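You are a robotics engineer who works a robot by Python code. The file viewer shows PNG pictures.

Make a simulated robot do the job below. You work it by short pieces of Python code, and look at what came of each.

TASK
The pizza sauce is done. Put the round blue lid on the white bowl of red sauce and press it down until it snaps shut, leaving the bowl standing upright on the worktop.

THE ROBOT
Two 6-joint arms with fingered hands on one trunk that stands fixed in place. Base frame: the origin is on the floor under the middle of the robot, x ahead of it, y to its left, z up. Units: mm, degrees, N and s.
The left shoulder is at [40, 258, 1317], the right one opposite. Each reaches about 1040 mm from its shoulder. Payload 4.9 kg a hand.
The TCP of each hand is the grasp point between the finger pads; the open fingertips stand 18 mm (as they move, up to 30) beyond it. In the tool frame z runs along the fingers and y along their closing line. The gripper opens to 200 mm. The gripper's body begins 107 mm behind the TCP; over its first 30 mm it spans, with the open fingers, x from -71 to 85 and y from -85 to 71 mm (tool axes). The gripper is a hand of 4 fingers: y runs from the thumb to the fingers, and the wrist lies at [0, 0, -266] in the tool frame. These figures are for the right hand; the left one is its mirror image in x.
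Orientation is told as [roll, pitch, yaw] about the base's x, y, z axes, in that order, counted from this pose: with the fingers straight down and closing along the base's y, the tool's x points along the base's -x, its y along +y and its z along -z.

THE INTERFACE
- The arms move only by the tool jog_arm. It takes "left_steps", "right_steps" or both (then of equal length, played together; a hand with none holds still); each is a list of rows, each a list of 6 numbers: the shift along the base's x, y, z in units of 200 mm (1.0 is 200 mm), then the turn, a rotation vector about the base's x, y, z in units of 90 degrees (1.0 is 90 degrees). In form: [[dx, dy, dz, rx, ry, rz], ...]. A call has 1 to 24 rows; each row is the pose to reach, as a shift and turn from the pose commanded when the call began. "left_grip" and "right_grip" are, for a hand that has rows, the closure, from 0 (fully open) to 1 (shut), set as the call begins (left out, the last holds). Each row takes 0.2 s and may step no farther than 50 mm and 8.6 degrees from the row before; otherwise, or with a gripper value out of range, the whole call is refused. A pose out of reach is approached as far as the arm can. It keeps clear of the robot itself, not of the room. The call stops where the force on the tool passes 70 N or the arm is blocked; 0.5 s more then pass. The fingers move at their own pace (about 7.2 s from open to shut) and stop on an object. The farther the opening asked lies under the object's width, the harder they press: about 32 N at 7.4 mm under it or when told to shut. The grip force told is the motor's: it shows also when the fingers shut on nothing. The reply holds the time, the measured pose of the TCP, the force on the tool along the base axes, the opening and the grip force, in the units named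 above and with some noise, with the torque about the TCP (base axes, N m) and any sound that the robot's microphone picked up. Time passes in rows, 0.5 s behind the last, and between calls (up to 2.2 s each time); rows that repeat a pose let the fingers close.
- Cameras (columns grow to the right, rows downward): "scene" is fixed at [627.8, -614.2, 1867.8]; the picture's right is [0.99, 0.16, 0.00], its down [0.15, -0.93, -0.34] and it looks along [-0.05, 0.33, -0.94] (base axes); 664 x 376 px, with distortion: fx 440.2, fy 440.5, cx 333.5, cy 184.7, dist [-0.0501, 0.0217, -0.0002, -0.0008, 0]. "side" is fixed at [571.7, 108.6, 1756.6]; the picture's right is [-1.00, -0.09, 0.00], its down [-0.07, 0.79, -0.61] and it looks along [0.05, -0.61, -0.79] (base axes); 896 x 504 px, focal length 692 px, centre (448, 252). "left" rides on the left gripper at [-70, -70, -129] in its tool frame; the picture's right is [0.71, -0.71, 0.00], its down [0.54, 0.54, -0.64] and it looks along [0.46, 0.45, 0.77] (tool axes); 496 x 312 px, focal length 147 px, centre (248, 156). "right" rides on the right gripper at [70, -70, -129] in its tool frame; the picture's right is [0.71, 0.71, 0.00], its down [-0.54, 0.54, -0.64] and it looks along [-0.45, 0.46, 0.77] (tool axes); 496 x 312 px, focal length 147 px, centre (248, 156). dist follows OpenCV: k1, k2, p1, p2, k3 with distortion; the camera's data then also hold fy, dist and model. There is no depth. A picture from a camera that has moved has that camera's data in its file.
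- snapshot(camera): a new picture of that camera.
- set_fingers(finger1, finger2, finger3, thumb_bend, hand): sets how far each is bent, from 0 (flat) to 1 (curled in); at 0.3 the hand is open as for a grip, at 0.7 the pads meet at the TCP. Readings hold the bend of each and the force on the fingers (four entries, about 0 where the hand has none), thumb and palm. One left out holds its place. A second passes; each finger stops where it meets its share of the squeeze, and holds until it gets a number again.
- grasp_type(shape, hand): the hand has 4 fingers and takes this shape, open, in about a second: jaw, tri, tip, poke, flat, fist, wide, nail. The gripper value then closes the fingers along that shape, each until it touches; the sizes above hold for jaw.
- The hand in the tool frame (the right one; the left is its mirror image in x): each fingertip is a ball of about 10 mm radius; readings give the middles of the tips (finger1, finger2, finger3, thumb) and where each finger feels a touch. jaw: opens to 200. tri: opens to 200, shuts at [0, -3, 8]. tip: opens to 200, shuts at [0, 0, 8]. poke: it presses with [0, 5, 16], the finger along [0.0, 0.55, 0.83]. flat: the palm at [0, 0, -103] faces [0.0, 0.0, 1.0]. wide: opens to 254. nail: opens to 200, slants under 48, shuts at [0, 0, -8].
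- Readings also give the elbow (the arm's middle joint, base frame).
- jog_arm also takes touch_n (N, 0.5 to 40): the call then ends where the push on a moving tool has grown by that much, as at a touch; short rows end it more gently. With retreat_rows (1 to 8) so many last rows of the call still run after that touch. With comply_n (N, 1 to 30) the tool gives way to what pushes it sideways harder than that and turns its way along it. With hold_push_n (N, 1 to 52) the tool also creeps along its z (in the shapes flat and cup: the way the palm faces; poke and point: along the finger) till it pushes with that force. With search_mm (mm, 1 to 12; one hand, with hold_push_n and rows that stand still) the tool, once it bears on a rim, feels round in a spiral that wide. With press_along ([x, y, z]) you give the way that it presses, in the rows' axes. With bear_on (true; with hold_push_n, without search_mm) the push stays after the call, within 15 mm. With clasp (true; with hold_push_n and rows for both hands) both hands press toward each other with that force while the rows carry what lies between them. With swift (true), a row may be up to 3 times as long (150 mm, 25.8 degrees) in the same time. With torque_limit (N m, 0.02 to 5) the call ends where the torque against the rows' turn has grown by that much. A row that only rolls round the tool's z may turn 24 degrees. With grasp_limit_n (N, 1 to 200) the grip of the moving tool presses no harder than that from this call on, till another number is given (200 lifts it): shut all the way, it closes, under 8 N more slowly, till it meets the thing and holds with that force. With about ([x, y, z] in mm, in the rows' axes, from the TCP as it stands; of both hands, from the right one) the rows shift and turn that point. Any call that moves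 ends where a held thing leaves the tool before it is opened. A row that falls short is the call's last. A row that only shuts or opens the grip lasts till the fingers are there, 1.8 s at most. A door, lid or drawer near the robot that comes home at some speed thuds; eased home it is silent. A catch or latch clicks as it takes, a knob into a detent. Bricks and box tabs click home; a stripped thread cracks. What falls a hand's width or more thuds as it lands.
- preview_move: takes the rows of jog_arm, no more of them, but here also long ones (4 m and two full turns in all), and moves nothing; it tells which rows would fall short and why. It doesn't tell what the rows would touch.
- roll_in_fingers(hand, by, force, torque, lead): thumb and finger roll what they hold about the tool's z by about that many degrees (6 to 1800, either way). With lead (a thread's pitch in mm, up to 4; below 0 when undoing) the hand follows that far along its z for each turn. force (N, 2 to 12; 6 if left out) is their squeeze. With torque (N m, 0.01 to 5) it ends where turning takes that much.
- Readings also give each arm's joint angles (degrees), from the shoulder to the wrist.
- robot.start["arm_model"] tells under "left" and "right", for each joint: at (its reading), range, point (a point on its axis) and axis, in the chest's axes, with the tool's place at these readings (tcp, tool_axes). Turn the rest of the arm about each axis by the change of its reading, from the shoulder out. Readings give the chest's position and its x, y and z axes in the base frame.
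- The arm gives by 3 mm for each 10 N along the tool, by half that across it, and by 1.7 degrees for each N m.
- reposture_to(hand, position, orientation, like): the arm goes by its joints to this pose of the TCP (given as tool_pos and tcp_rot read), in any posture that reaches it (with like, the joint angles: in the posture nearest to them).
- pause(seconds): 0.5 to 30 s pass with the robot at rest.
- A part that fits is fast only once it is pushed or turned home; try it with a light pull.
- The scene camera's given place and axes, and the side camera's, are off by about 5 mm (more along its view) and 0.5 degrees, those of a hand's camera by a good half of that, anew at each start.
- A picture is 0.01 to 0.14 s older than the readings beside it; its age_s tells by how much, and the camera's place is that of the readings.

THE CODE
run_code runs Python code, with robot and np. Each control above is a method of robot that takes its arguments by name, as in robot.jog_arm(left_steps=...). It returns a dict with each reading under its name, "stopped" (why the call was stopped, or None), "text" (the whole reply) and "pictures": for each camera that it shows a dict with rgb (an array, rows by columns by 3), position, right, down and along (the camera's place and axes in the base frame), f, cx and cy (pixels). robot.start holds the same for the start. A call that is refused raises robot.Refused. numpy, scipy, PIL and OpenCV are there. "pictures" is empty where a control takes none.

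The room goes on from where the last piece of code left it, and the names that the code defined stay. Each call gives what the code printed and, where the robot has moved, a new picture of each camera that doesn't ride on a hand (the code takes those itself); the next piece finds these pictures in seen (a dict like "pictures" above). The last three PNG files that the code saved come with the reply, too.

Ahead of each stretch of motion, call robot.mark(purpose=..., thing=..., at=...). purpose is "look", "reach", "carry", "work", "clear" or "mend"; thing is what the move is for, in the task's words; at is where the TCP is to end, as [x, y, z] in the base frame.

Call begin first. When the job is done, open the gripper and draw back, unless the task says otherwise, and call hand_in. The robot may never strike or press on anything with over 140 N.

Request:
begin()

```text
The code runs in /workdir/runs/start0.
t: 0.0
left_tool_pos: [724.1, -13.0, 1099.6]
left_tcp_rot: [0.1, 0.0, -27.2]
left_contact_force: [1.0, -0.4, -0.2]
left_moment: [0.04, 0.01, -0.02]
left_width: 199.9
left_gripper_force: 0.1
left_shape: jaw
left_bend: [0.3, 0.3, 0.3, 0.3]
left_finger forces: [0.0, 0.0, 0.0, 0.0, 0.1, 0.0]
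left_fingertips: [[-109.6, -0.2, 8.1], [0.0, 109.7, 8.6], [110.6, 0.6, 8.1], [-0.3, -109.7, 7.5]]
left_joint angles: [69.1, -23.5, 0.0, 44.8, 56.7, -154.6, 146.9]
left_elbow: [370.3, 112.5, 1223.8]
right_tool_pos: [406.2, -461.4, 1225.0]
right_tcp_rot: [0.0, 0.1, -27.1]
right_contact_force: [-0.3, 0.3, -0.7]
right_moment: [-0.03, 0.02, -0.01]
right_width: 200.0
right_gripper_force: 0.1
right_shape: jaw
right_bend: [0.3, 0.3, 0.3, 0.3]
right_finger forces: [0.0, 0.0, 0.0, 0.1, 0.0, 0.0]
right_fingertips: [[108.8, 0.1, 8.2], [-0.2, 109.2, 7.9], [-108.4, 0.1, 8.1], [0.1, -110.4, 8.4]]
right_joint angles: [16.0, 107.7, 0.0, 118.2, -106.9, 118.3, 104.1]
right_elbow: [40.5, -612.5, 1434.3]
chest position: [0.6, 0.2, 1316.9]
chest axes: [[1.0, 0.0, 0.0], [0.0, 1.0, 0.0], [0.0, 0.0, 1.0]]
at 0 s; pictures: scene, side
```

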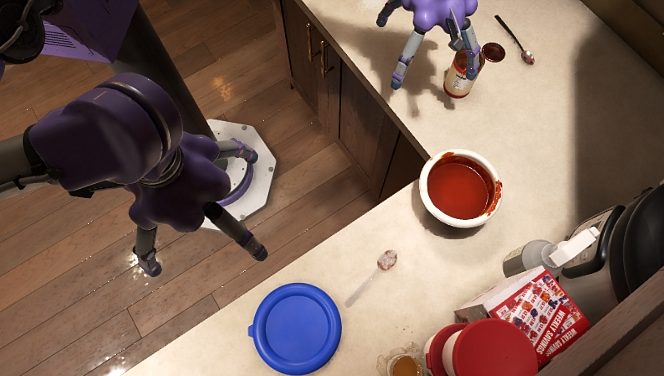

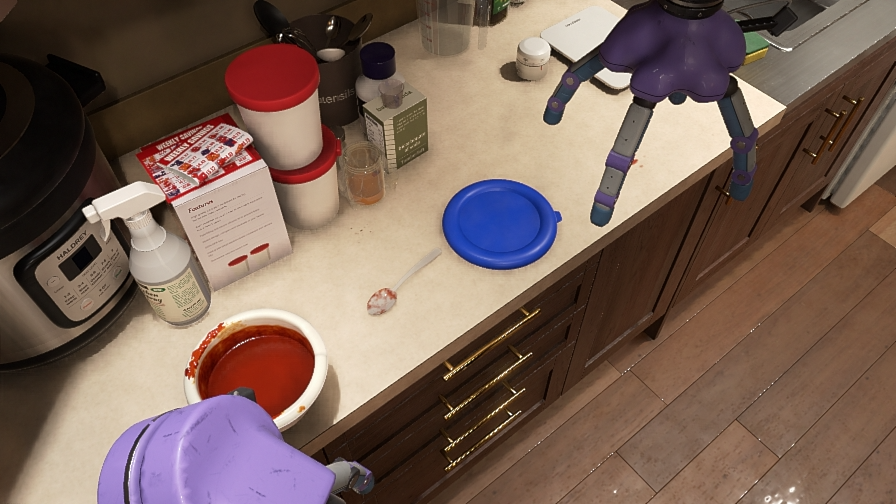

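```python
from PIL import Image
import cv2, json
print(robot.start.keys())
P=robot.start['pictures']
for k,v in P.items():
    print(k,{a:(b if a!='rgb' else b.shape) for a,b in v.items()})
print(robot.start['arm_model'])
def crop(img,box,s,name):
    im=Image.fromarray(img).crop(box); im=im.resize((im.width*s,im.height*s),Image.BICUBIC); im.save(name)
crop(P['scene']['rgb'],(230,130,530,376),4,'a.png')
crop(P['side']['rgb'],(160,160,590,460),3,'b.png')
r=robot.snapshot(camera='right'); l=robot.snapshot(camera='left')
print(r.keys())
im=np.vstack([r['pictures']['right']['rgb'],l['pictures']['left']['rgb']])
crop(im,(0,0,496,624),2,'c.png')
```

```text
dict_keys(['stopped', 'text', 't', 'left_tool_pos', 'left_tcp_rot', 'left_contact_force', 'left_moment', 'left_width', 'left_gripper_force', 'left_shape', 'left_bend', 'left_finger forces', 'left_fingertips', 'left_joint angles', 'left_elbow', 'right_tool_pos', 'right_tcp_rot', 'right_contact_force', 'right_moment', 'right_width', 'right_gripper_force', 'right_shape', 'right_bend', 'right_finger forces', 'right_fingertips', 'right_joint angles', 'right_elbow', 'chest position', 'chest axes', 'pictures', 'arm_model'])
scene {'position': array([ 627.8, -614.2, 1867.8]), 'right': array([0.9865, 0.1637, 0.    ]), 'down': array([ 0.1542, -0.9293, -0.3356]), 'along': array([-0.0549,  0.331 , -0.942 ]), 'f': 440.2, 'cx': 333.5, 'cy': 184.7, 'fy': 440.5, 'dist': array([-0.0501,  0.0217, -0.0002, -0.0008,  0.    ]), 'model': 'radial', 'age_s': 0.02, 'rgb': (376, 664, 3)}
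right {'position': array([ 312.7, -491.4, 1352.7]), 'right': array([-3.074e-01,  9.516e-01, -3.000e-04]), 'down': array([0.7282, 0.2355, 0.6437]), 'along': array([ 0.6125,  0.1976, -0.7653]), 'f': 147.3, 'cx': 248.0, 'cy': 156.0, 'age_s': 0.042, 'rgb': (312, 496, 3)}
left {'position': array([ 753.9, -106.1, 1228.6]), 'right': array([-9.513e-01, -3.084e-01,  7.000e-04]), 'down': array([-0.2358,  0.7287,  0.6429]), 'along': array([-0.1987,  0.6115, -0.7659]), 'f': 147.3, 'cx': 248.0, 'cy': 156.0, 'age_s': 0.035, 'rgb': (312, 496, 3)}
side {'position': array([ 571.7,  108.6, 1756.6]), 'right': array([-0.9962, -0.0871,  0.    ]), 'down': array([-0.0691,  0.7903, -0.6089]), 'along': array([ 0.053 , -0.6066, -0.7933]), 'f': 692.4, 'cx': 448.0, 'cy': 252.0, 'age_s': 0.041, 'rgb': (504, 896, 3)}
{'left': {'at': [69.11, -23.49, 0.0, 44.83, 56.74, -154.58, 146.9], 'range': [[-66.0, 170.0], [-23.0, 147.0], [0.0, 0.0], [2.0, 144.0], [-164.0, 164.0], [-164.0, 164.0], [-172.0, 172.0]], 'point': [[40.0, 181.6, 0.0], [40.0, 258.1, 0.0], [135.9, 213.5, -36.6], [371.4, 109.4, -91.5], [492.3, 64.2, -66.4], [724.7, -12.3, 49.1], [724.7, -12.3, -5.9]], 'axis': [[0.0, -1.0, 0.0], [0.3566, 0.0, 0.9342], [0.0, 0.0, 0.0], [-0.3723, -0.9171, 0.1421], [-0.8591, 0.2826, -0.4267], [-0.8608, -0.0908, 0.5007], [0.0006, 0.0006, 1.0]], 'slides': [False, False, False, False, False, False, False], 'tcp': [724.5, -12.4, -216.7], 'tool_axes': [[-0.8906, 0.4549, 0.0003], [0.4549, 0.8906, -0.0008], [-0.0006, -0.0006, -1.0]]}, 'right': {'at': [16.04, 107.71, 0.0, 118.24, -106.92, 118.26, 104.08], 'range': [[-66.0, 170.0], [-23.0, 147.0], [0.0, 0.0], [2.0, 144.0], [-164.0, 164.0], [-164.0, 164.0], [-172.0, 172.0]], 'point': [[40.0, -181.7, 0.0], [40.0, -258.1, 0.0], [30.6, -364.8, 32.7], [40.1, -613.6, 118.2],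 [165.4, -583.7, 144.3], [405.3, -461.8, 172.7], [405.3, -461.8, 117.7]], 'axis': [[0.0, -1.0, 0.0], [-0.9611, 0.0, -0.2763], [0.0, 0.0, 0.0], [-0.2632, 0.3043, 0.9155], [0.8865, 0.4507, 0.1051], [0.1944, 0.844, -0.4999], [0.0001, 0.0003, -1.0]], 'slides': [False, False, False, False, False, False, False], 'tcp': [405.3, -461.7, -93.0], 'tool_axes': [[-0.8906, 0.4548, 0.0001], [0.4548, 0.8906, 0.0003], [0.0001, 0.0003, -1.0]]}}
dict_keys(['stopped', 'text', 'taken', 'pictures'])
at 0 s; pictures: a.png, b.png, c.png
```

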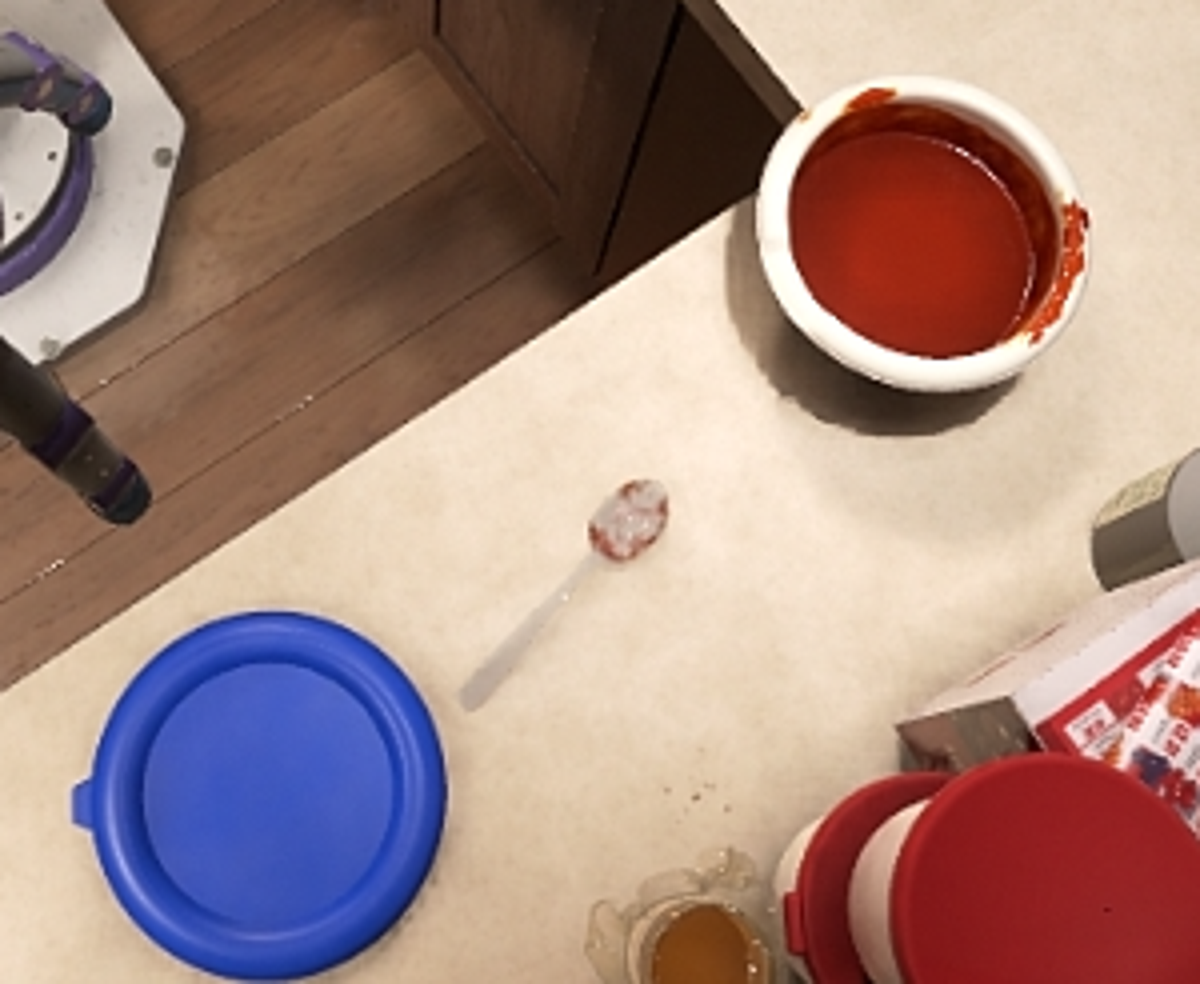

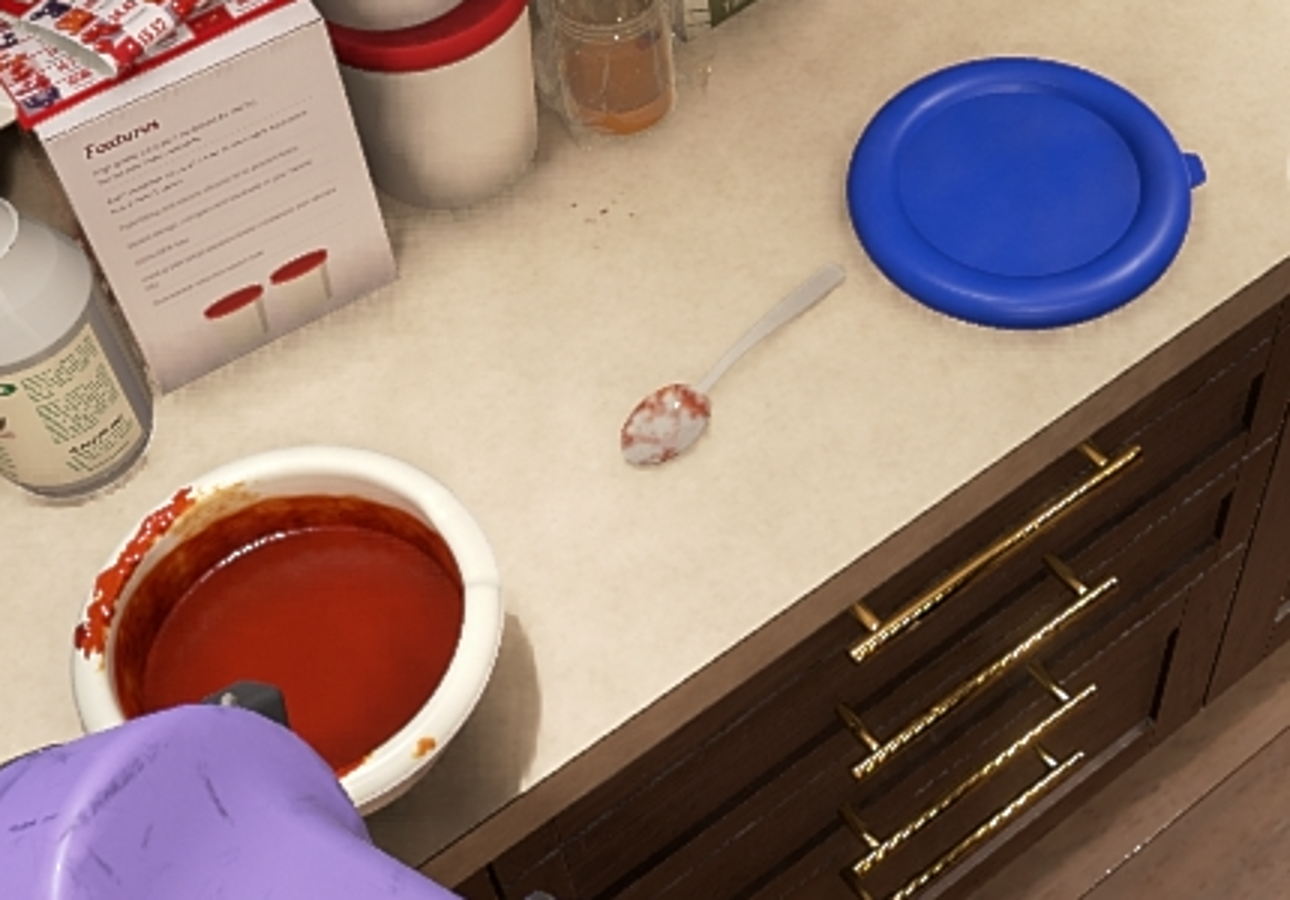

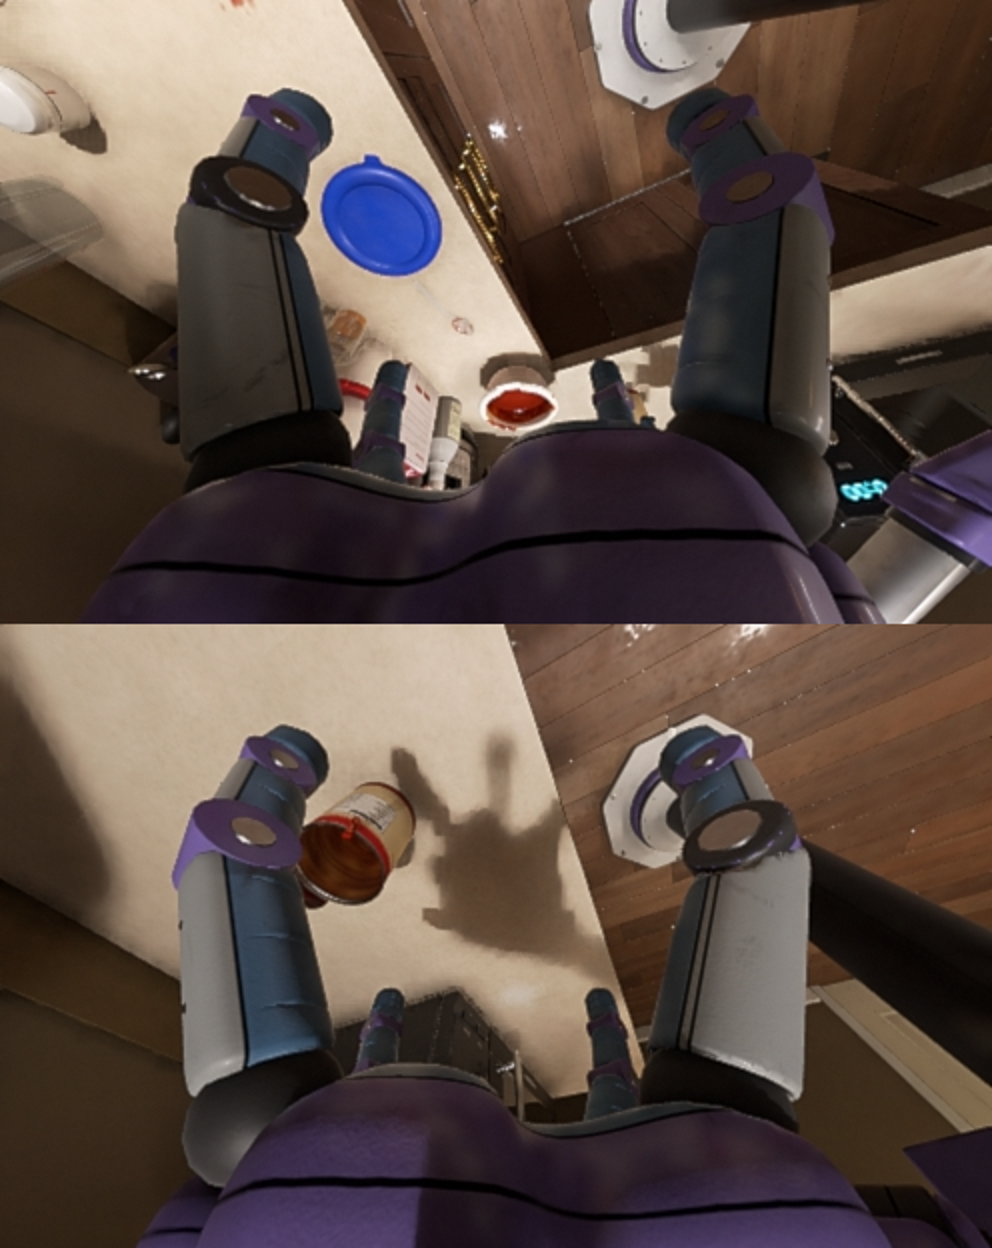

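```python
from scipy.optimize import least_squares
from scipy.spatial.transform import Rotation as Rot
def snap(c,n=1):
    ps=[robot.snapshot(camera=c)['pictures'][c] for i in range(n)]
    p=dict(ps[-1]); p['rgb']=np.mean([q['rgb'].astype(float) for q in ps],0).round().astype(np.uint8)
    for k in ['position','right','down','along']: p[k]=np.mean([q[k] for q in ps],0)
    return p
def proj(c,X):
    X=np.atleast_2d(np.array(X,float))-c['position']
    x=X@c['right'];y=X@c['down'];z=X@c['along']
    x=x/z;y=y/z
    if 'dist' in c:
        k1,k2,p1,p2,k3=c['dist'];r2=x*x+y*y;s=1+k1*r2+k2*r2**2+k3*r2**3
        x,y=x*s+2*p1*x*y+p2*(r2+2*x*x),y*s+p1*(r2+2*y*y)+2*p2*x*y
    return np.c_[c['f']*x+c['cx'],c.get('fy',c['f'])*y+c['cy']]
def ray(c,uv):
    uv=np.atleast_2d(np.array(uv,float))
    K=np.array([[c['f'],0,c['cx']],[0,c.get('fy',c['f']),c['cy']],[0,0,1]])
    n=cv2.undistortPoints(uv.reshape(-1,1,2),K,np.array(c.get('dist',np.zeros(5)),float)).reshape(-1,2)
    d=n[:,:1]*c['right']+n[:,1:]*c['down']+c['along']
    return d/np.linalg.norm(d,axis=1,keepdims=True)
def onz(c,uv,z):
    d=ray(c,uv); t=(z-c['position'][2])/d[:,2]; return c['position']+d*t[:,None]
def tri(obs):
    A=np.zeros((3,3));b=np.zeros(3)
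    for c,uv in obs:
        d=ray(c,uv)[0];M=np.eye(3)-np.outer(d,d);A+=M;b+=M@c['position']
    X=np.linalg.solve(A,b)
    return X.round(1),[ (proj(c,X)[0]-uv).round(1) for c,uv in obs]
S0=snap('scene',6);D0=snap('side',6);R0=snap('right',6);L0=snap('left',3)
def bluecont(c):
    im=c['rgb'].astype(float); s=4
    m=(im[...,2]-im[...,0])/(im.sum(2)/3+20)
    g=(im[...,2]-im[...,1])/(im.sum(2)/3+20)
    mk=((m>0.5)&(im[...,1]>=im[...,0])&(g>0.4)).astype(np.uint8)
    n,lab,st,ce=cv2.connectedComponentsWithStats(mk); i=1+np.argmax(st[1:,4])
    reg=cv2.dilate((lab==i).astype(np.uint8),np.ones((7,7),np.uint8))
    d=(im[...,2]-im[...,0])*reg-40*(1-reg.astype(float))
    dd=cv2.resize(d,None,fx=s,fy=s,interpolation=cv2.INTER_LINEAR)
    cs,_=cv2.findContours((dd>35).astype(np.uint8),cv2.RETR_EXTERNAL,cv2.CHAIN_APPROX_NONE)
    cc=max(cs,key=len)[:,0,:].astype(float)
    return (cc+0.5)/s   # pixel-edge convention
def circfit(p):
    x0=np.r_[p[:,:2].mean(0),80]
    r=least_squares(lambda x:np.hypot(p[:,0]-x[0],p[:,1]-x[1])-x[2],x0,loss='cauchy',f_scale=1)
    return r.x.round(1),np.median(abs(r.fun)).round(2)
cs={k:bluecont(c) for k,c in dict(s=S0,d=D0,r=R0).items()}
for z in [840,860,880,900,920,940]:
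    print(z,[circfit(onz(c,cs[k],z)) for k,c in dict(s=S0,d=D0,r=R0).items()])
print('spoon tip',tri([(S0,(230+467/4,130+703/4)),(D0,(160+840/3,160+270/3))]))
print('crumb',tri([(S0,(230+697/4,130+797/4)),(D0,(160+604/3,160+211/3))]))
print('tab',tri([(S0,(230+72/4,130+803/4)),(D0,(160+1204/3,160+168/3)),(R0,(186,78))]))
print('rim spot',tri([(S0,(230+803/4,130+116/4)),(D0,(160+426/3,160+746/3))]))
crop(S0['rgb'],(405,135,520,250),9,'a.png')
crop(D0['rgb'],(430,165,580,285),7,'b.png')
crop(R0['rgb'],(150,65,300,225),7,'c.png')
```

```text
840 [(array([ 542.7, -600.4,   98.9]), np.float64(0.32)), (array([ 549.2, -665. ,   99.9]), np.float64(0.83)), (array([ 592.6, -617.6,  106.3]), np.float64(0.37))]
860 [(array([ 544.3, -600.7,   97. ]), np.float64(0.32)), (array([ 549.7, -648.1,   97.7]), np.float64(0.81)), (array([ 581.7, -612.7,  102.2]), np.float64(0.35))]
880 [(array([ 546. , -600.9,   95.1]), np.float64(0.31)), (array([ 550.2, -631.2,   95.6]), np.float64(0.8)), (array([ 570.8, -607.8,   98. ]), np.float64(0.34))]
900 [(array([ 547.6, -601.2,   93.1]), np.float64(0.3)), (array([ 550.6, -614.3,   93.4]), np.float64(0.78)), (array([ 559.9, -602.9,   93.9]), np.float64(0.32))]
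920 [(array([ 549.3, -601.5,   91.2]), np.float64(0.3)), (array([ 551.1, -597.5,   91.2]), np.float64(0.77)), (array([ 548.9, -597.9,   89.7]), np.float64(0.31))]
940 [(array([ 550.9, -601.8,   89.3]), np.float64(0.29)), (array([ 551.6, -580.6,   89. ]), np.float64(0.75)), (array([ 538. , -593. ,   85.6]), np.float64(0.29))]
spoon tip (array([ 642.4, -540.7,  911. ]), [array([-0.7, -0. ]), array([-1., -0.])])
crumb (array([ 768.6, -568.5,  911.7]), [array([-0.3,  0. ]), array([-0.4, -0. ])])
tab (array([ 452.8, -622.7,  915.4]), [array([ 1.3, -0.6]), array([ 0.9, -0.1]), array([-0.7, -0.6])])
rim spot (array([ 771.5, -220.9, 1007.2]), [array([-0.3,  0. ]), array([-0.5, -0. ])])
at 0 s; pictures: a.png, b.png, c.png
```

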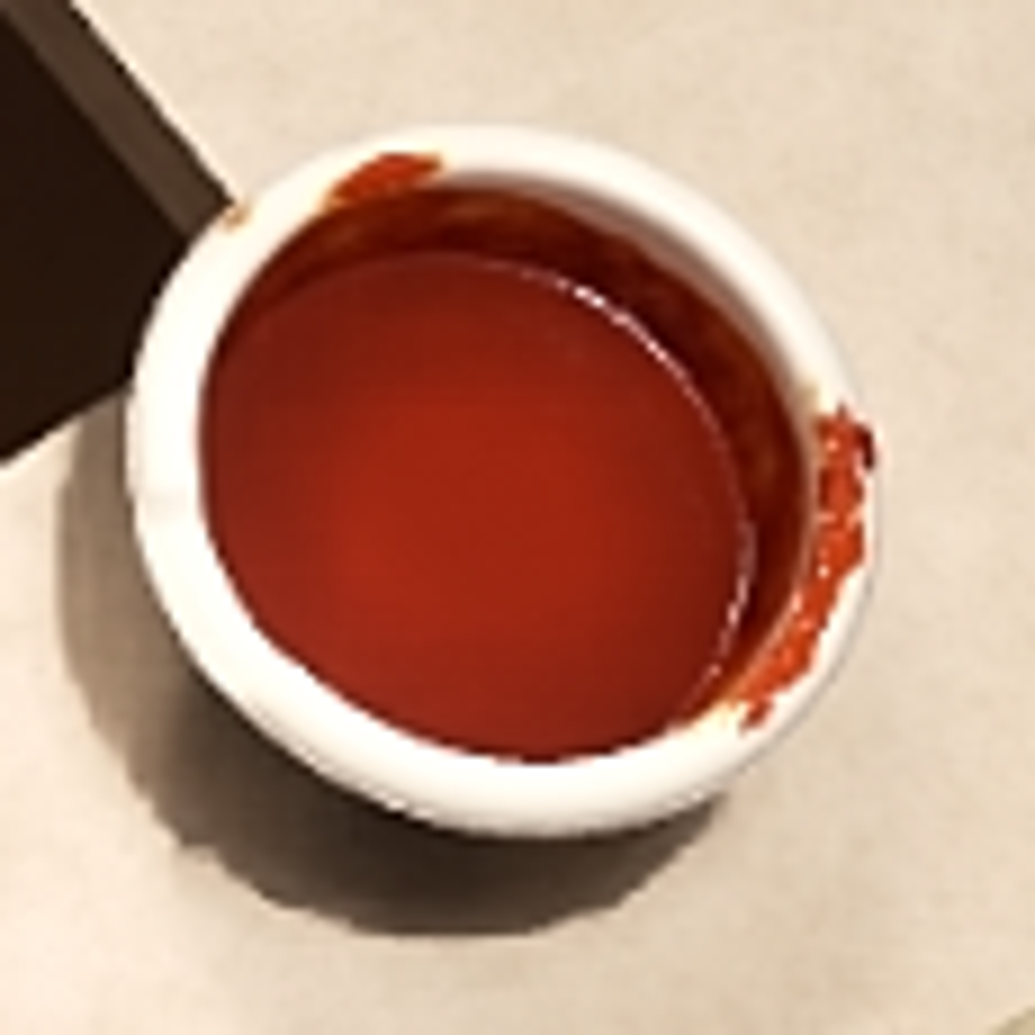

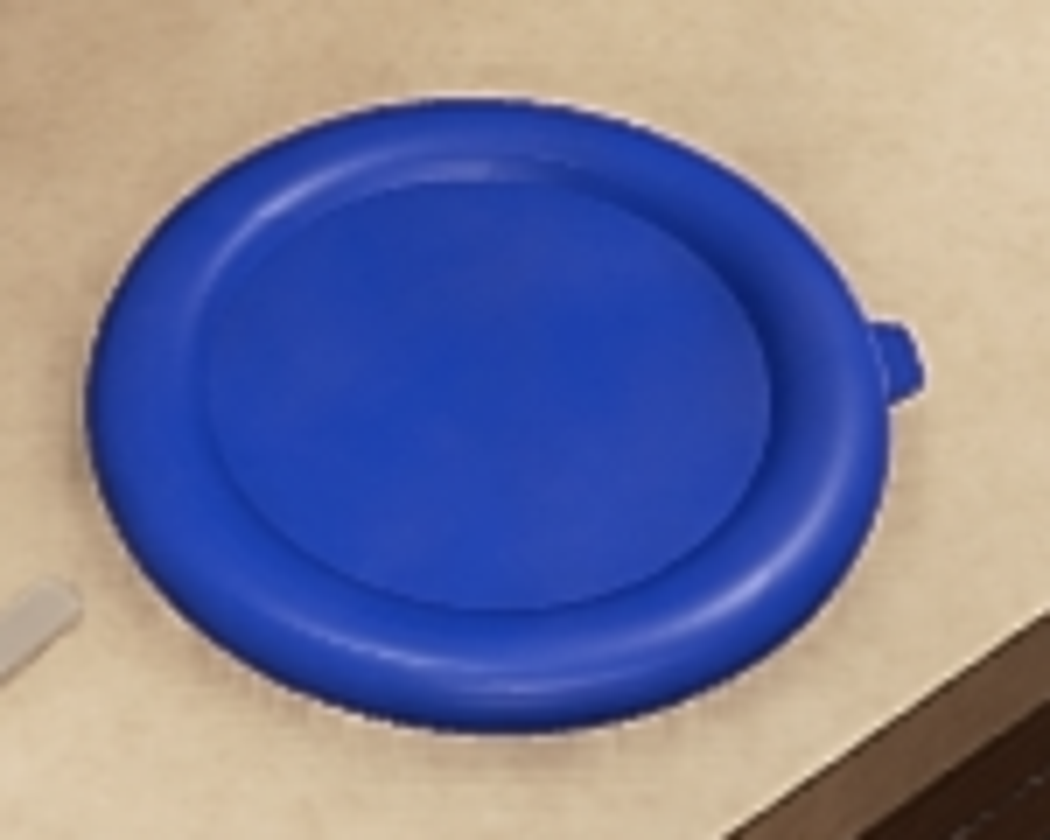

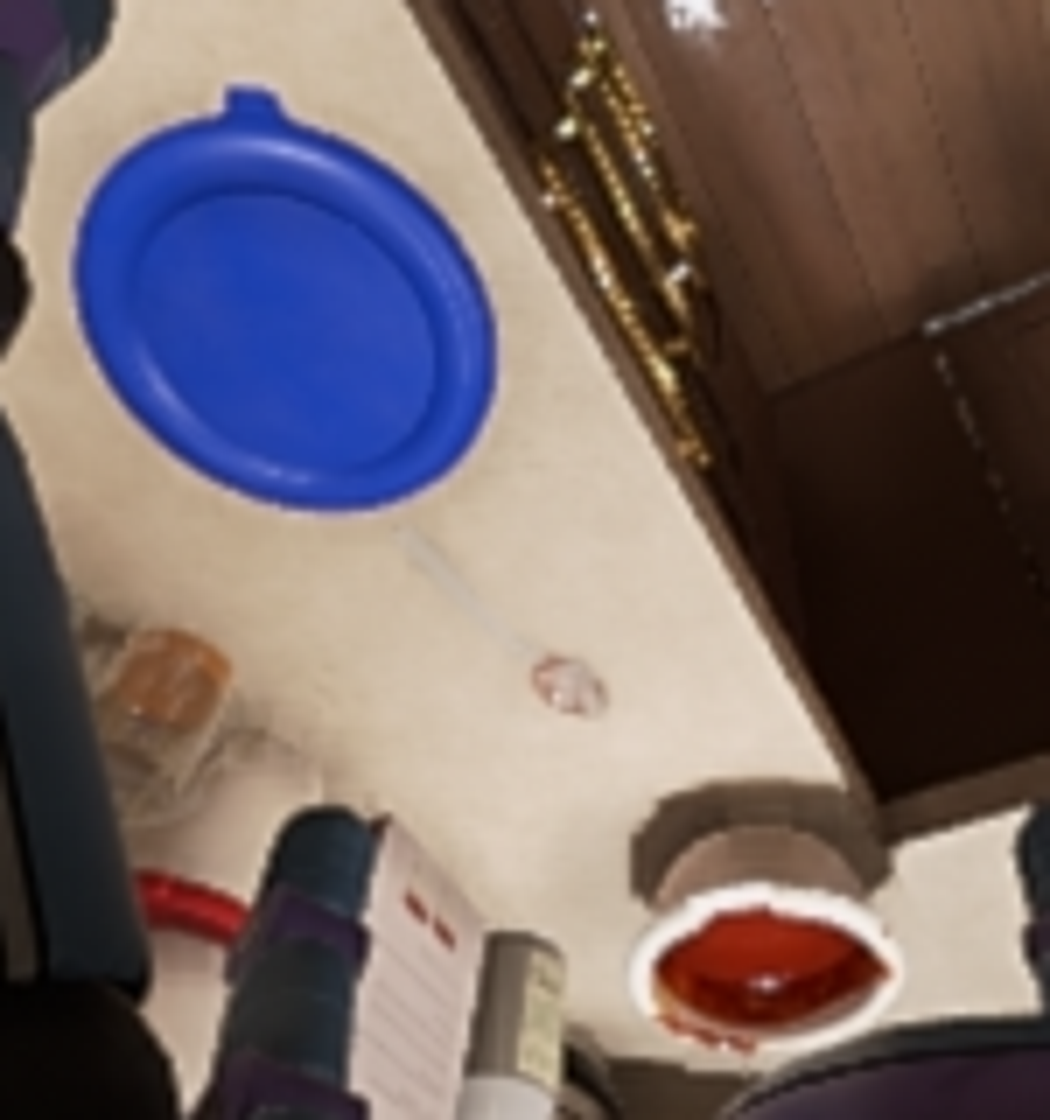

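```python
bs=np.array([(128,400),(150,300),(190,243),(320,157),(400,130),(490,124),(600,141),(700,190),(780,258),(845,355),(882,500),(868,610),(820,715),(730,795),(620,832),(530,839),(400,818),(300,765),(220,690),(160,600),(130,500)])/9+[405,135]
bd=np.array([(72,680),(85,610),(130,533),(200,478),(270,452),(330,447),(400,461),(460,505),(495,565),(502,615),(485,680),(450,740),(400,785),(80,722)])/3+[160,160]
br=np.array([(630,978),(650,930),(700,895),(770,882),(840,897),(885,930),(903,970),(880,1010),(830,1037),(770,1048),(650,1020)])/7+[150,65]
for z in [980,990,1000,1005,1010,1020]:
    print(z,circfit(onz(S0,bs,z)),circfit(onz(D0,bd,z)),circfit(onz(R0,br,z)))
# plan view
def plan(c,z,x0=350,x1=1150,y0=-850,y1=50):
    xs,ys=np.meshgrid(np.arange(x0,x1),np.arange(y1,y0,-1))
    uv=proj(c,np.c_[xs.ravel(),ys.ravel(),np.full(xs.size,z)]).astype(np.float32)-0.5
    im=cv2.remap(c['rgb'],uv[:,0].reshape(xs.shape),uv[:,1].reshape(xs.shape),cv2.INTER_CUBIC)
    for x in range(x0+50,x1,100):
        cv2.line(im,(x-x0,0),(x-x0,y1-y0),(0,200,0),1);cv2.putText(im,str(x),(x-x0+2,12),0,0.4,(0,255,255))
    for y in range(y0+50,y1,100):
        cv2.line(im,(0,y1-y),(x1-x0,y1-y),(0,200,0),1);cv2.putText(im,str(y),(2,y1-y-2),0,0.4,(0,255,255))
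    return im
Image.fromarray(plan(S0,910)).save('a.png');Image.fromarray(plan(D0,910)).save('b.png')
print('spray nozzle',tri([(S0,(595,232)),(D0,(90,212))]))
print('spray back',tri([(S0,(552,260)),(D0,(162,190))]))
print('box corner',tri([(S0,(543,266)),(D0,(168,203))]))
print('red lid',tri([(S0,(495,358)),(D0,(272,75))]))
```

```text
980 (array([ 847.3, -263. ,   90.9]), np.float64(0.45)) (array([ 846.5, -280.7,   88.5]), np.float64(0.47)) (array([ 869.6, -260.9,   94.3]), np.float64(1.77))
990 (array([ 844.8, -267. ,   89.8]), np.float64(0.45)) (array([ 843. , -275.7,   87.4]), np.float64(0.47)) (array([ 854.6, -267. ,   91.8]), np.float64(1.75))
1000 (array([ 842.3, -271. ,   88.8]), np.float64(0.44)) (array([ 839.4, -270.7,   86.2]), np.float64(0.46)) (array([ 839.6, -273.1,   89.2]), np.float64(1.71))
1005 (array([ 841.1, -272.9,   88.3]), np.float64(0.44)) (array([ 837.7, -268.2,   85.7]), np.float64(0.46)) (array([ 832.1, -276.2,   87.9]), np.float64(1.6))
1010 (array([ 839.8, -274.9,   87.8]), np.float64(0.44)) (array([ 835.9, -265.7,   85.1]), np.float64(0.46)) (array([ 824.6, -279.2,   86.6]), np.float64(1.46))
1020 (array([ 837.4, -278.9,   86.8]), np.float64(0.43)) (array([ 832.4, -260.7,   84. ]), np.float64(0.46)) (array([ 809.5, -285.3,   84. ]), np.float64(1.17))
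spray nozzle (array([1031.3, -375.6, 1153.4]), [array([-2.4,  0.3]), array([-3.3, -0.9])])
spray back (array([ 968.5, -430.1, 1136.6]), [array([-1. ,  0.1]), array([-1.3, -0.3])])
box corner (array([ 969.8, -434.9, 1106.3]), [array([ 0.7, -0. ]), array([1. , 0.2])])
red lid (array([ 865. , -600.8, 1181.7]), [array([-0.8,  0. ]), array([-0.9, -0.2])])
at 0 s; pictures: a.png, b.png
```

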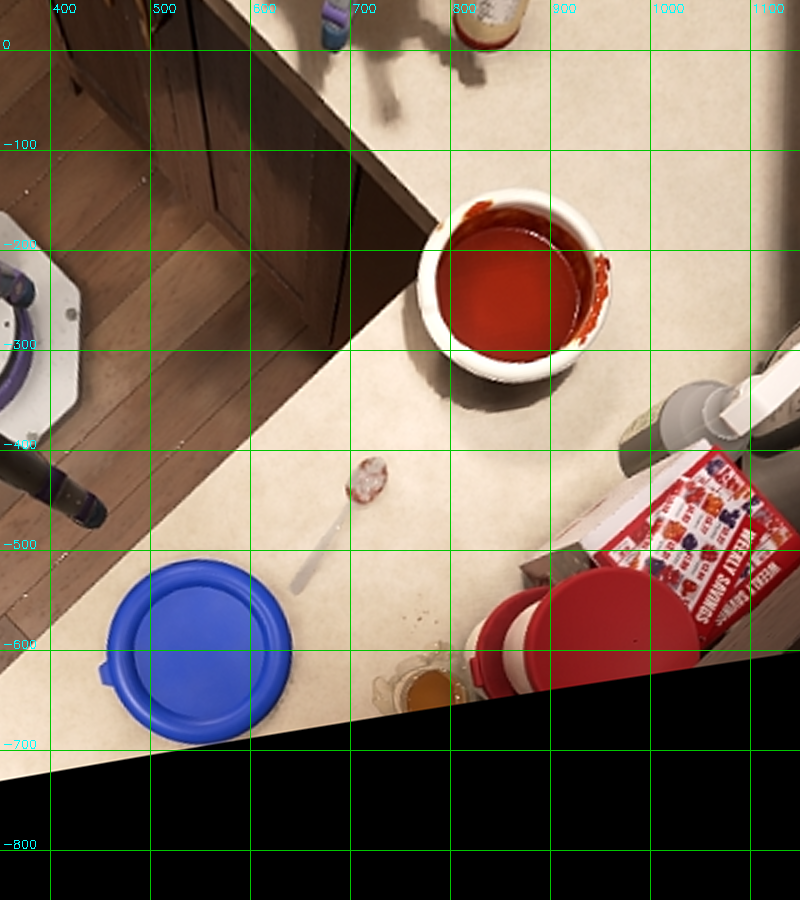

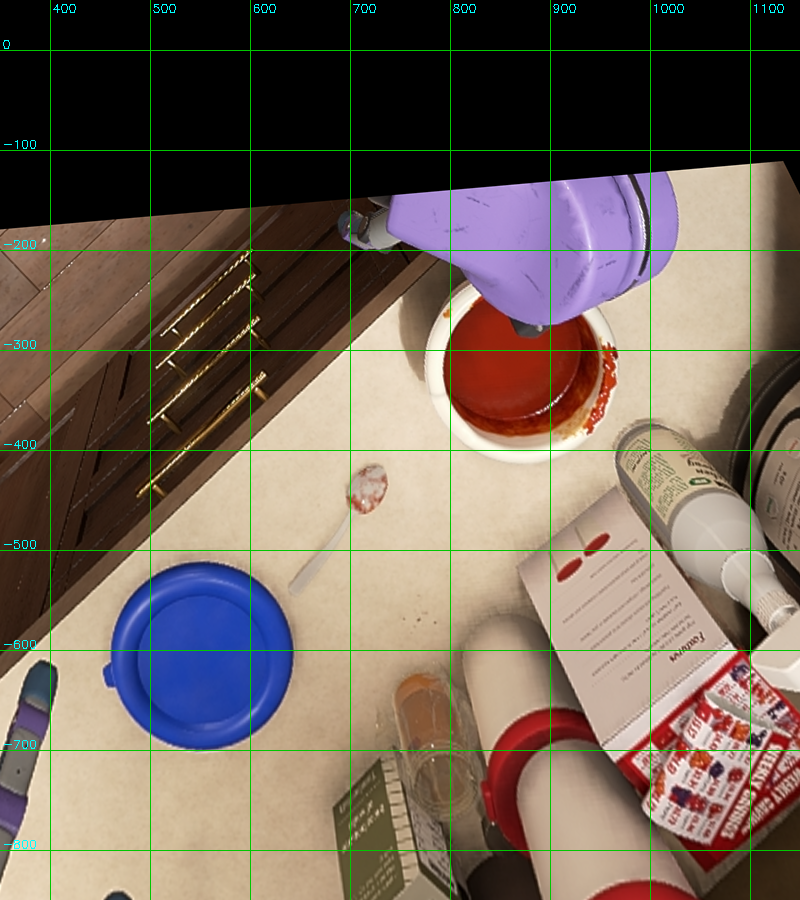

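```python
R_0=np.array([[-1,0,0],[0,1,0],[0,0,-1.]]).T
def Rrpy(r): return Rot.from_euler('xyz',r,degrees=True)
cmd={'right':[np.array([405.9,-461.5,1224.4]),Rrpy([0,0,-27.08])],'left':[np.array([724.6,-12.6,1099.9]),Rrpy([0,0,-27.1])]}
def row(p,R,h='right'):
    return list((np.array(p,float)-cmd[h][0])/200)+list((R*cmd[h][1].inv()).as_rotvec(degrees=True)/90)
for tilt in [0,5,6,7,8,9,10,12]:
    R=Rot.from_euler('y',-tilt,degrees=True)*Rrpy([0,0,0])
    r=robot.preview_move(right_steps=[row([700,-400,1080],R),row([840,-271,1050],R),row([840,-271,1015],R)])
    print(tilt,r['text'])
```

```text
0 right hand would fall short: row 1, 2, 3 (row 1: joint 2 at its end (1 is at the shoulder); short by 184.0 mm and 15.0 degrees; no clear posture reaches the last pose from here; it does with the tool turned by [21.0, -21.0, 0.0] degrees about the base axes)
right fingertips at the last pose, as now bent (base frame): [[730.0, -271.0, 1006.0], [839.0, -162.0, 1006.0], [948.0, -271.0, 1006.0], [839.0, -381.0, 1006.0]]
5 right hand would fall short: row 1, 2, 3 (row 1: joint 2 at its end (1 is at the shoulder); short by 174.0 mm and 14.0 degrees; no clear posture reaches the last pose from here; it does with the tool turned by [0.0, -15.0, 0.0] degrees about the base axes)
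right fingertips at the last pose, as now bent (base frame): [[731.0, -271.0, 997.0], [840.0, -162.0, 1006.0], [949.0, -271.0, 1016.0], [840.0, -381.0, 1006.0]]
6 right hand would fall short: row 1, 2, 3 (row 1: joint 2 at its end (1 is at the shoulder); short by 172.0 mm and 14.0 degrees; another posture of the arm reaches the last pose)
right fingertips at the last pose, as now bent (base frame): [[732.0, -271.0, 995.0], [840.0, -162.0, 1006.0], [949.0, -271.0, 1018.0], [840.0, -381.0, 1006.0]]
7 right hand would fall short: row 1, 2, 3 (row 1: joint 2 at its end (1 is at the shoulder); short by 168.0 mm and 14.0 degrees; another posture of the arm reaches the last pose)
right fingertips at the last pose, as now bent (base frame): [[732.0, -271.0, 993.0], [840.0, -162.0, 1007.0], [949.0, -271.0, 1020.0], [840.0, -381.0, 1006.0]]
8 right hand would fall short: row 1, 2, 3 (row 1: joint 2 at its end (1 is at the shoulder); short by 168.0 mm and 14.0 degrees; another posture of the arm reaches the last pose)
right fingertips at the last pose, as now bent (base frame): [[733.0, -271.0, 991.0], [840.0, -162.0, 1007.0], [948.0, -271.0, 1022.0], [841.0, -381.0, 1006.0]]
9 right hand would fall short: row 1, 2, 3 (row 1: joint 2 at its end (1 is at the shoulder); short by 166.0 mm and 14.0 degrees; another posture of the arm reaches the last pose)
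right fingertips at the last pose, as now bent (base frame): [[733.0, -271.0, 989.0], [841.0, -162.0, 1007.0], [948.0, -271.0, 1024.0], [841.0, -381.0, 1007.0]]
10 right hand would fall short: row 1, 2, 3 (row 1: joint 2 at its end (1 is at the shoulder); short by 163.0 mm and 14.0 degrees; another posture of the arm reaches the last pose)
right fingertips at the last pose, as now bent (base frame): [[733.0, -271.0, 988.0], [841.0, -162.0, 1007.0], [948.0, -271.0, 1025.0], [841.0, -381.0, 1007.0]]
12 right hand would fall short: row 1, 2, 3 (row 1: joint 2 at its end (1 is at the shoulder); short by 156.0 mm and 14.0 degrees; another posture of the arm reaches the last pose)
right fingertips at the last pose, as now bent (base frame): [[734.0, -271.0, 984.0], [841.0, -162.0, 1007.0], [948.0, -271.0, 1029.0], [841.0, -381.0, 1007.0]]
at 0 s; pictures: scene, side
```

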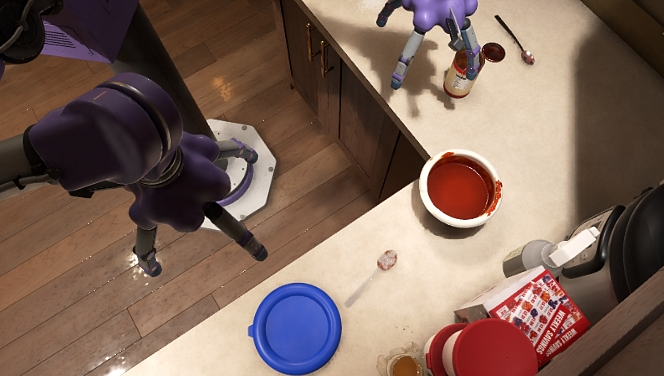

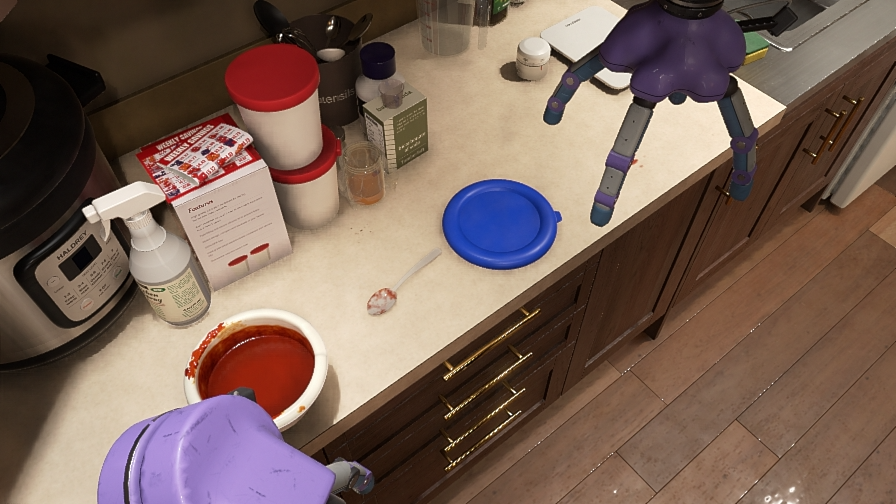

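```python
AM=robot.start['arm_model'];CH=np.array([0.6,0.2,1316.9])
def fk(q,h='right',full=False):
    m=AM[h];R=np.eye(3);t=np.zeros(3);pts=[]
    for i in range(7):
        a=np.array(m['axis'][i]);p=np.array(m['point'][i]);pts.append(R@p+t+CH)
        if np.linalg.norm(a)<.5: continue
        Ri=Rot.from_rotvec(a/np.linalg.norm(a)*np.radians(q[i]-m['at'][i])).as_matrix()
        t=R@(p-Ri@p)+t;R=R@Ri
    out=(R@np.array(m['tcp'])+t+CH,R@np.array(m['tool_axes']).T)
    return out+(np.array(pts),) if full else out
def ik(p,R,q0,h='right'):
    idx=[0,1,3,4,5,6];rg=np.array(AM[h]['range'])[idx];T=R.as_matrix()@R_0
    def f(x):
        q=np.zeros(7);q[idx]=x;a,b=fk(q,h)
        return np.r_[a-p,Rot.from_matrix(b@T.T).as_rotvec()*300]
    r=least_squares(f,np.clip(np.array(q0)[idx],rg[:,0]+.01,rg[:,1]-.01),bounds=(rg[:,0],rg[:,1]),max_nfev=60)
    q=np.zeros(7);q[idx]=r.x;return q,np.linalg.norm(r.fun)
def allik(p,R,h='right',n=25):
    rg=np.array(AM[h]['range']);rs=np.random.RandomState(0);out=[]
    for i in range(n):
        q,e=ik(np.array(p,float),R,rs.uniform(rg[:,0],rg[:,1]),h)
        if e<0.5 and all(np.abs(q-o).max()>3 for o in out): out.append(q)
    return np.array(out).round(0)
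np.set_printoptions(suppress=True,linewidth=150)
print(allik([550,-600,1000],Rrpy([0,0,-27])))
print(allik([550,-600,930],Rrpy([0,0,-27])))
for t in [6,7,8,10]:
    print(t,allik([840,-271,1020],Rot.from_euler('y',-t,degrees=True)))
print(robot.preview_move(right_steps=[row([550,-600,1000],Rrpy([0,0,-27])),row([550,-600,930],Rrpy([0,0,-27]))])['text'])
crop(D0['rgb'],(520,0,800,240),4,'a.png')
crop(S0['rgb'],(110,110,290,290),5,'b.png')
```

```text
[[ -40.  130.    0.   84.  -64.   64.   94.]
 [  28.   50.    0.   84.  112. -152.   -4.]
 [ -40.  130.    0.   84.  150.  -64.  -51.]]
[[ -50.  132.    0.   82.  -56.   54.   94.]
 [  23.   48.    0.   82.   97. -137.  -18.]
 [ -50.  132.    0.   82.  152.  -54.  -57.]]
6 [[  79.    1.    0.   17.  145.  109.   54.]
 [  86.    1.    0.    3.  149.  100.   58.]
 [  79.    1.    0.   17.   35. -109.  -56.]]
7 [[  75.    1.    0.   24.  144.  113.   52.]
 [  75.    1.    0.   24.   37. -113.  -54.]]
8 [[  73.    1.    0.   29.  143.  114.   51.]
 [  73.    1.    0.   29.   38. -114.  -53.]]
10 [[  69.    1.    0.   36.  142.  116.   50.]
 [  69.    1.    0.   36.   39. -116.  -52.]]
every row is in reach
right fingertips at the last pose, as now bent (base frame): [[452.0, -551.0, 921.0], [599.0, -503.0, 921.0], [647.0, -650.0, 921.0], [499.0, -698.0, 921.0]]
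at 0 s; pictures: scene, side, a.png, b.png
```

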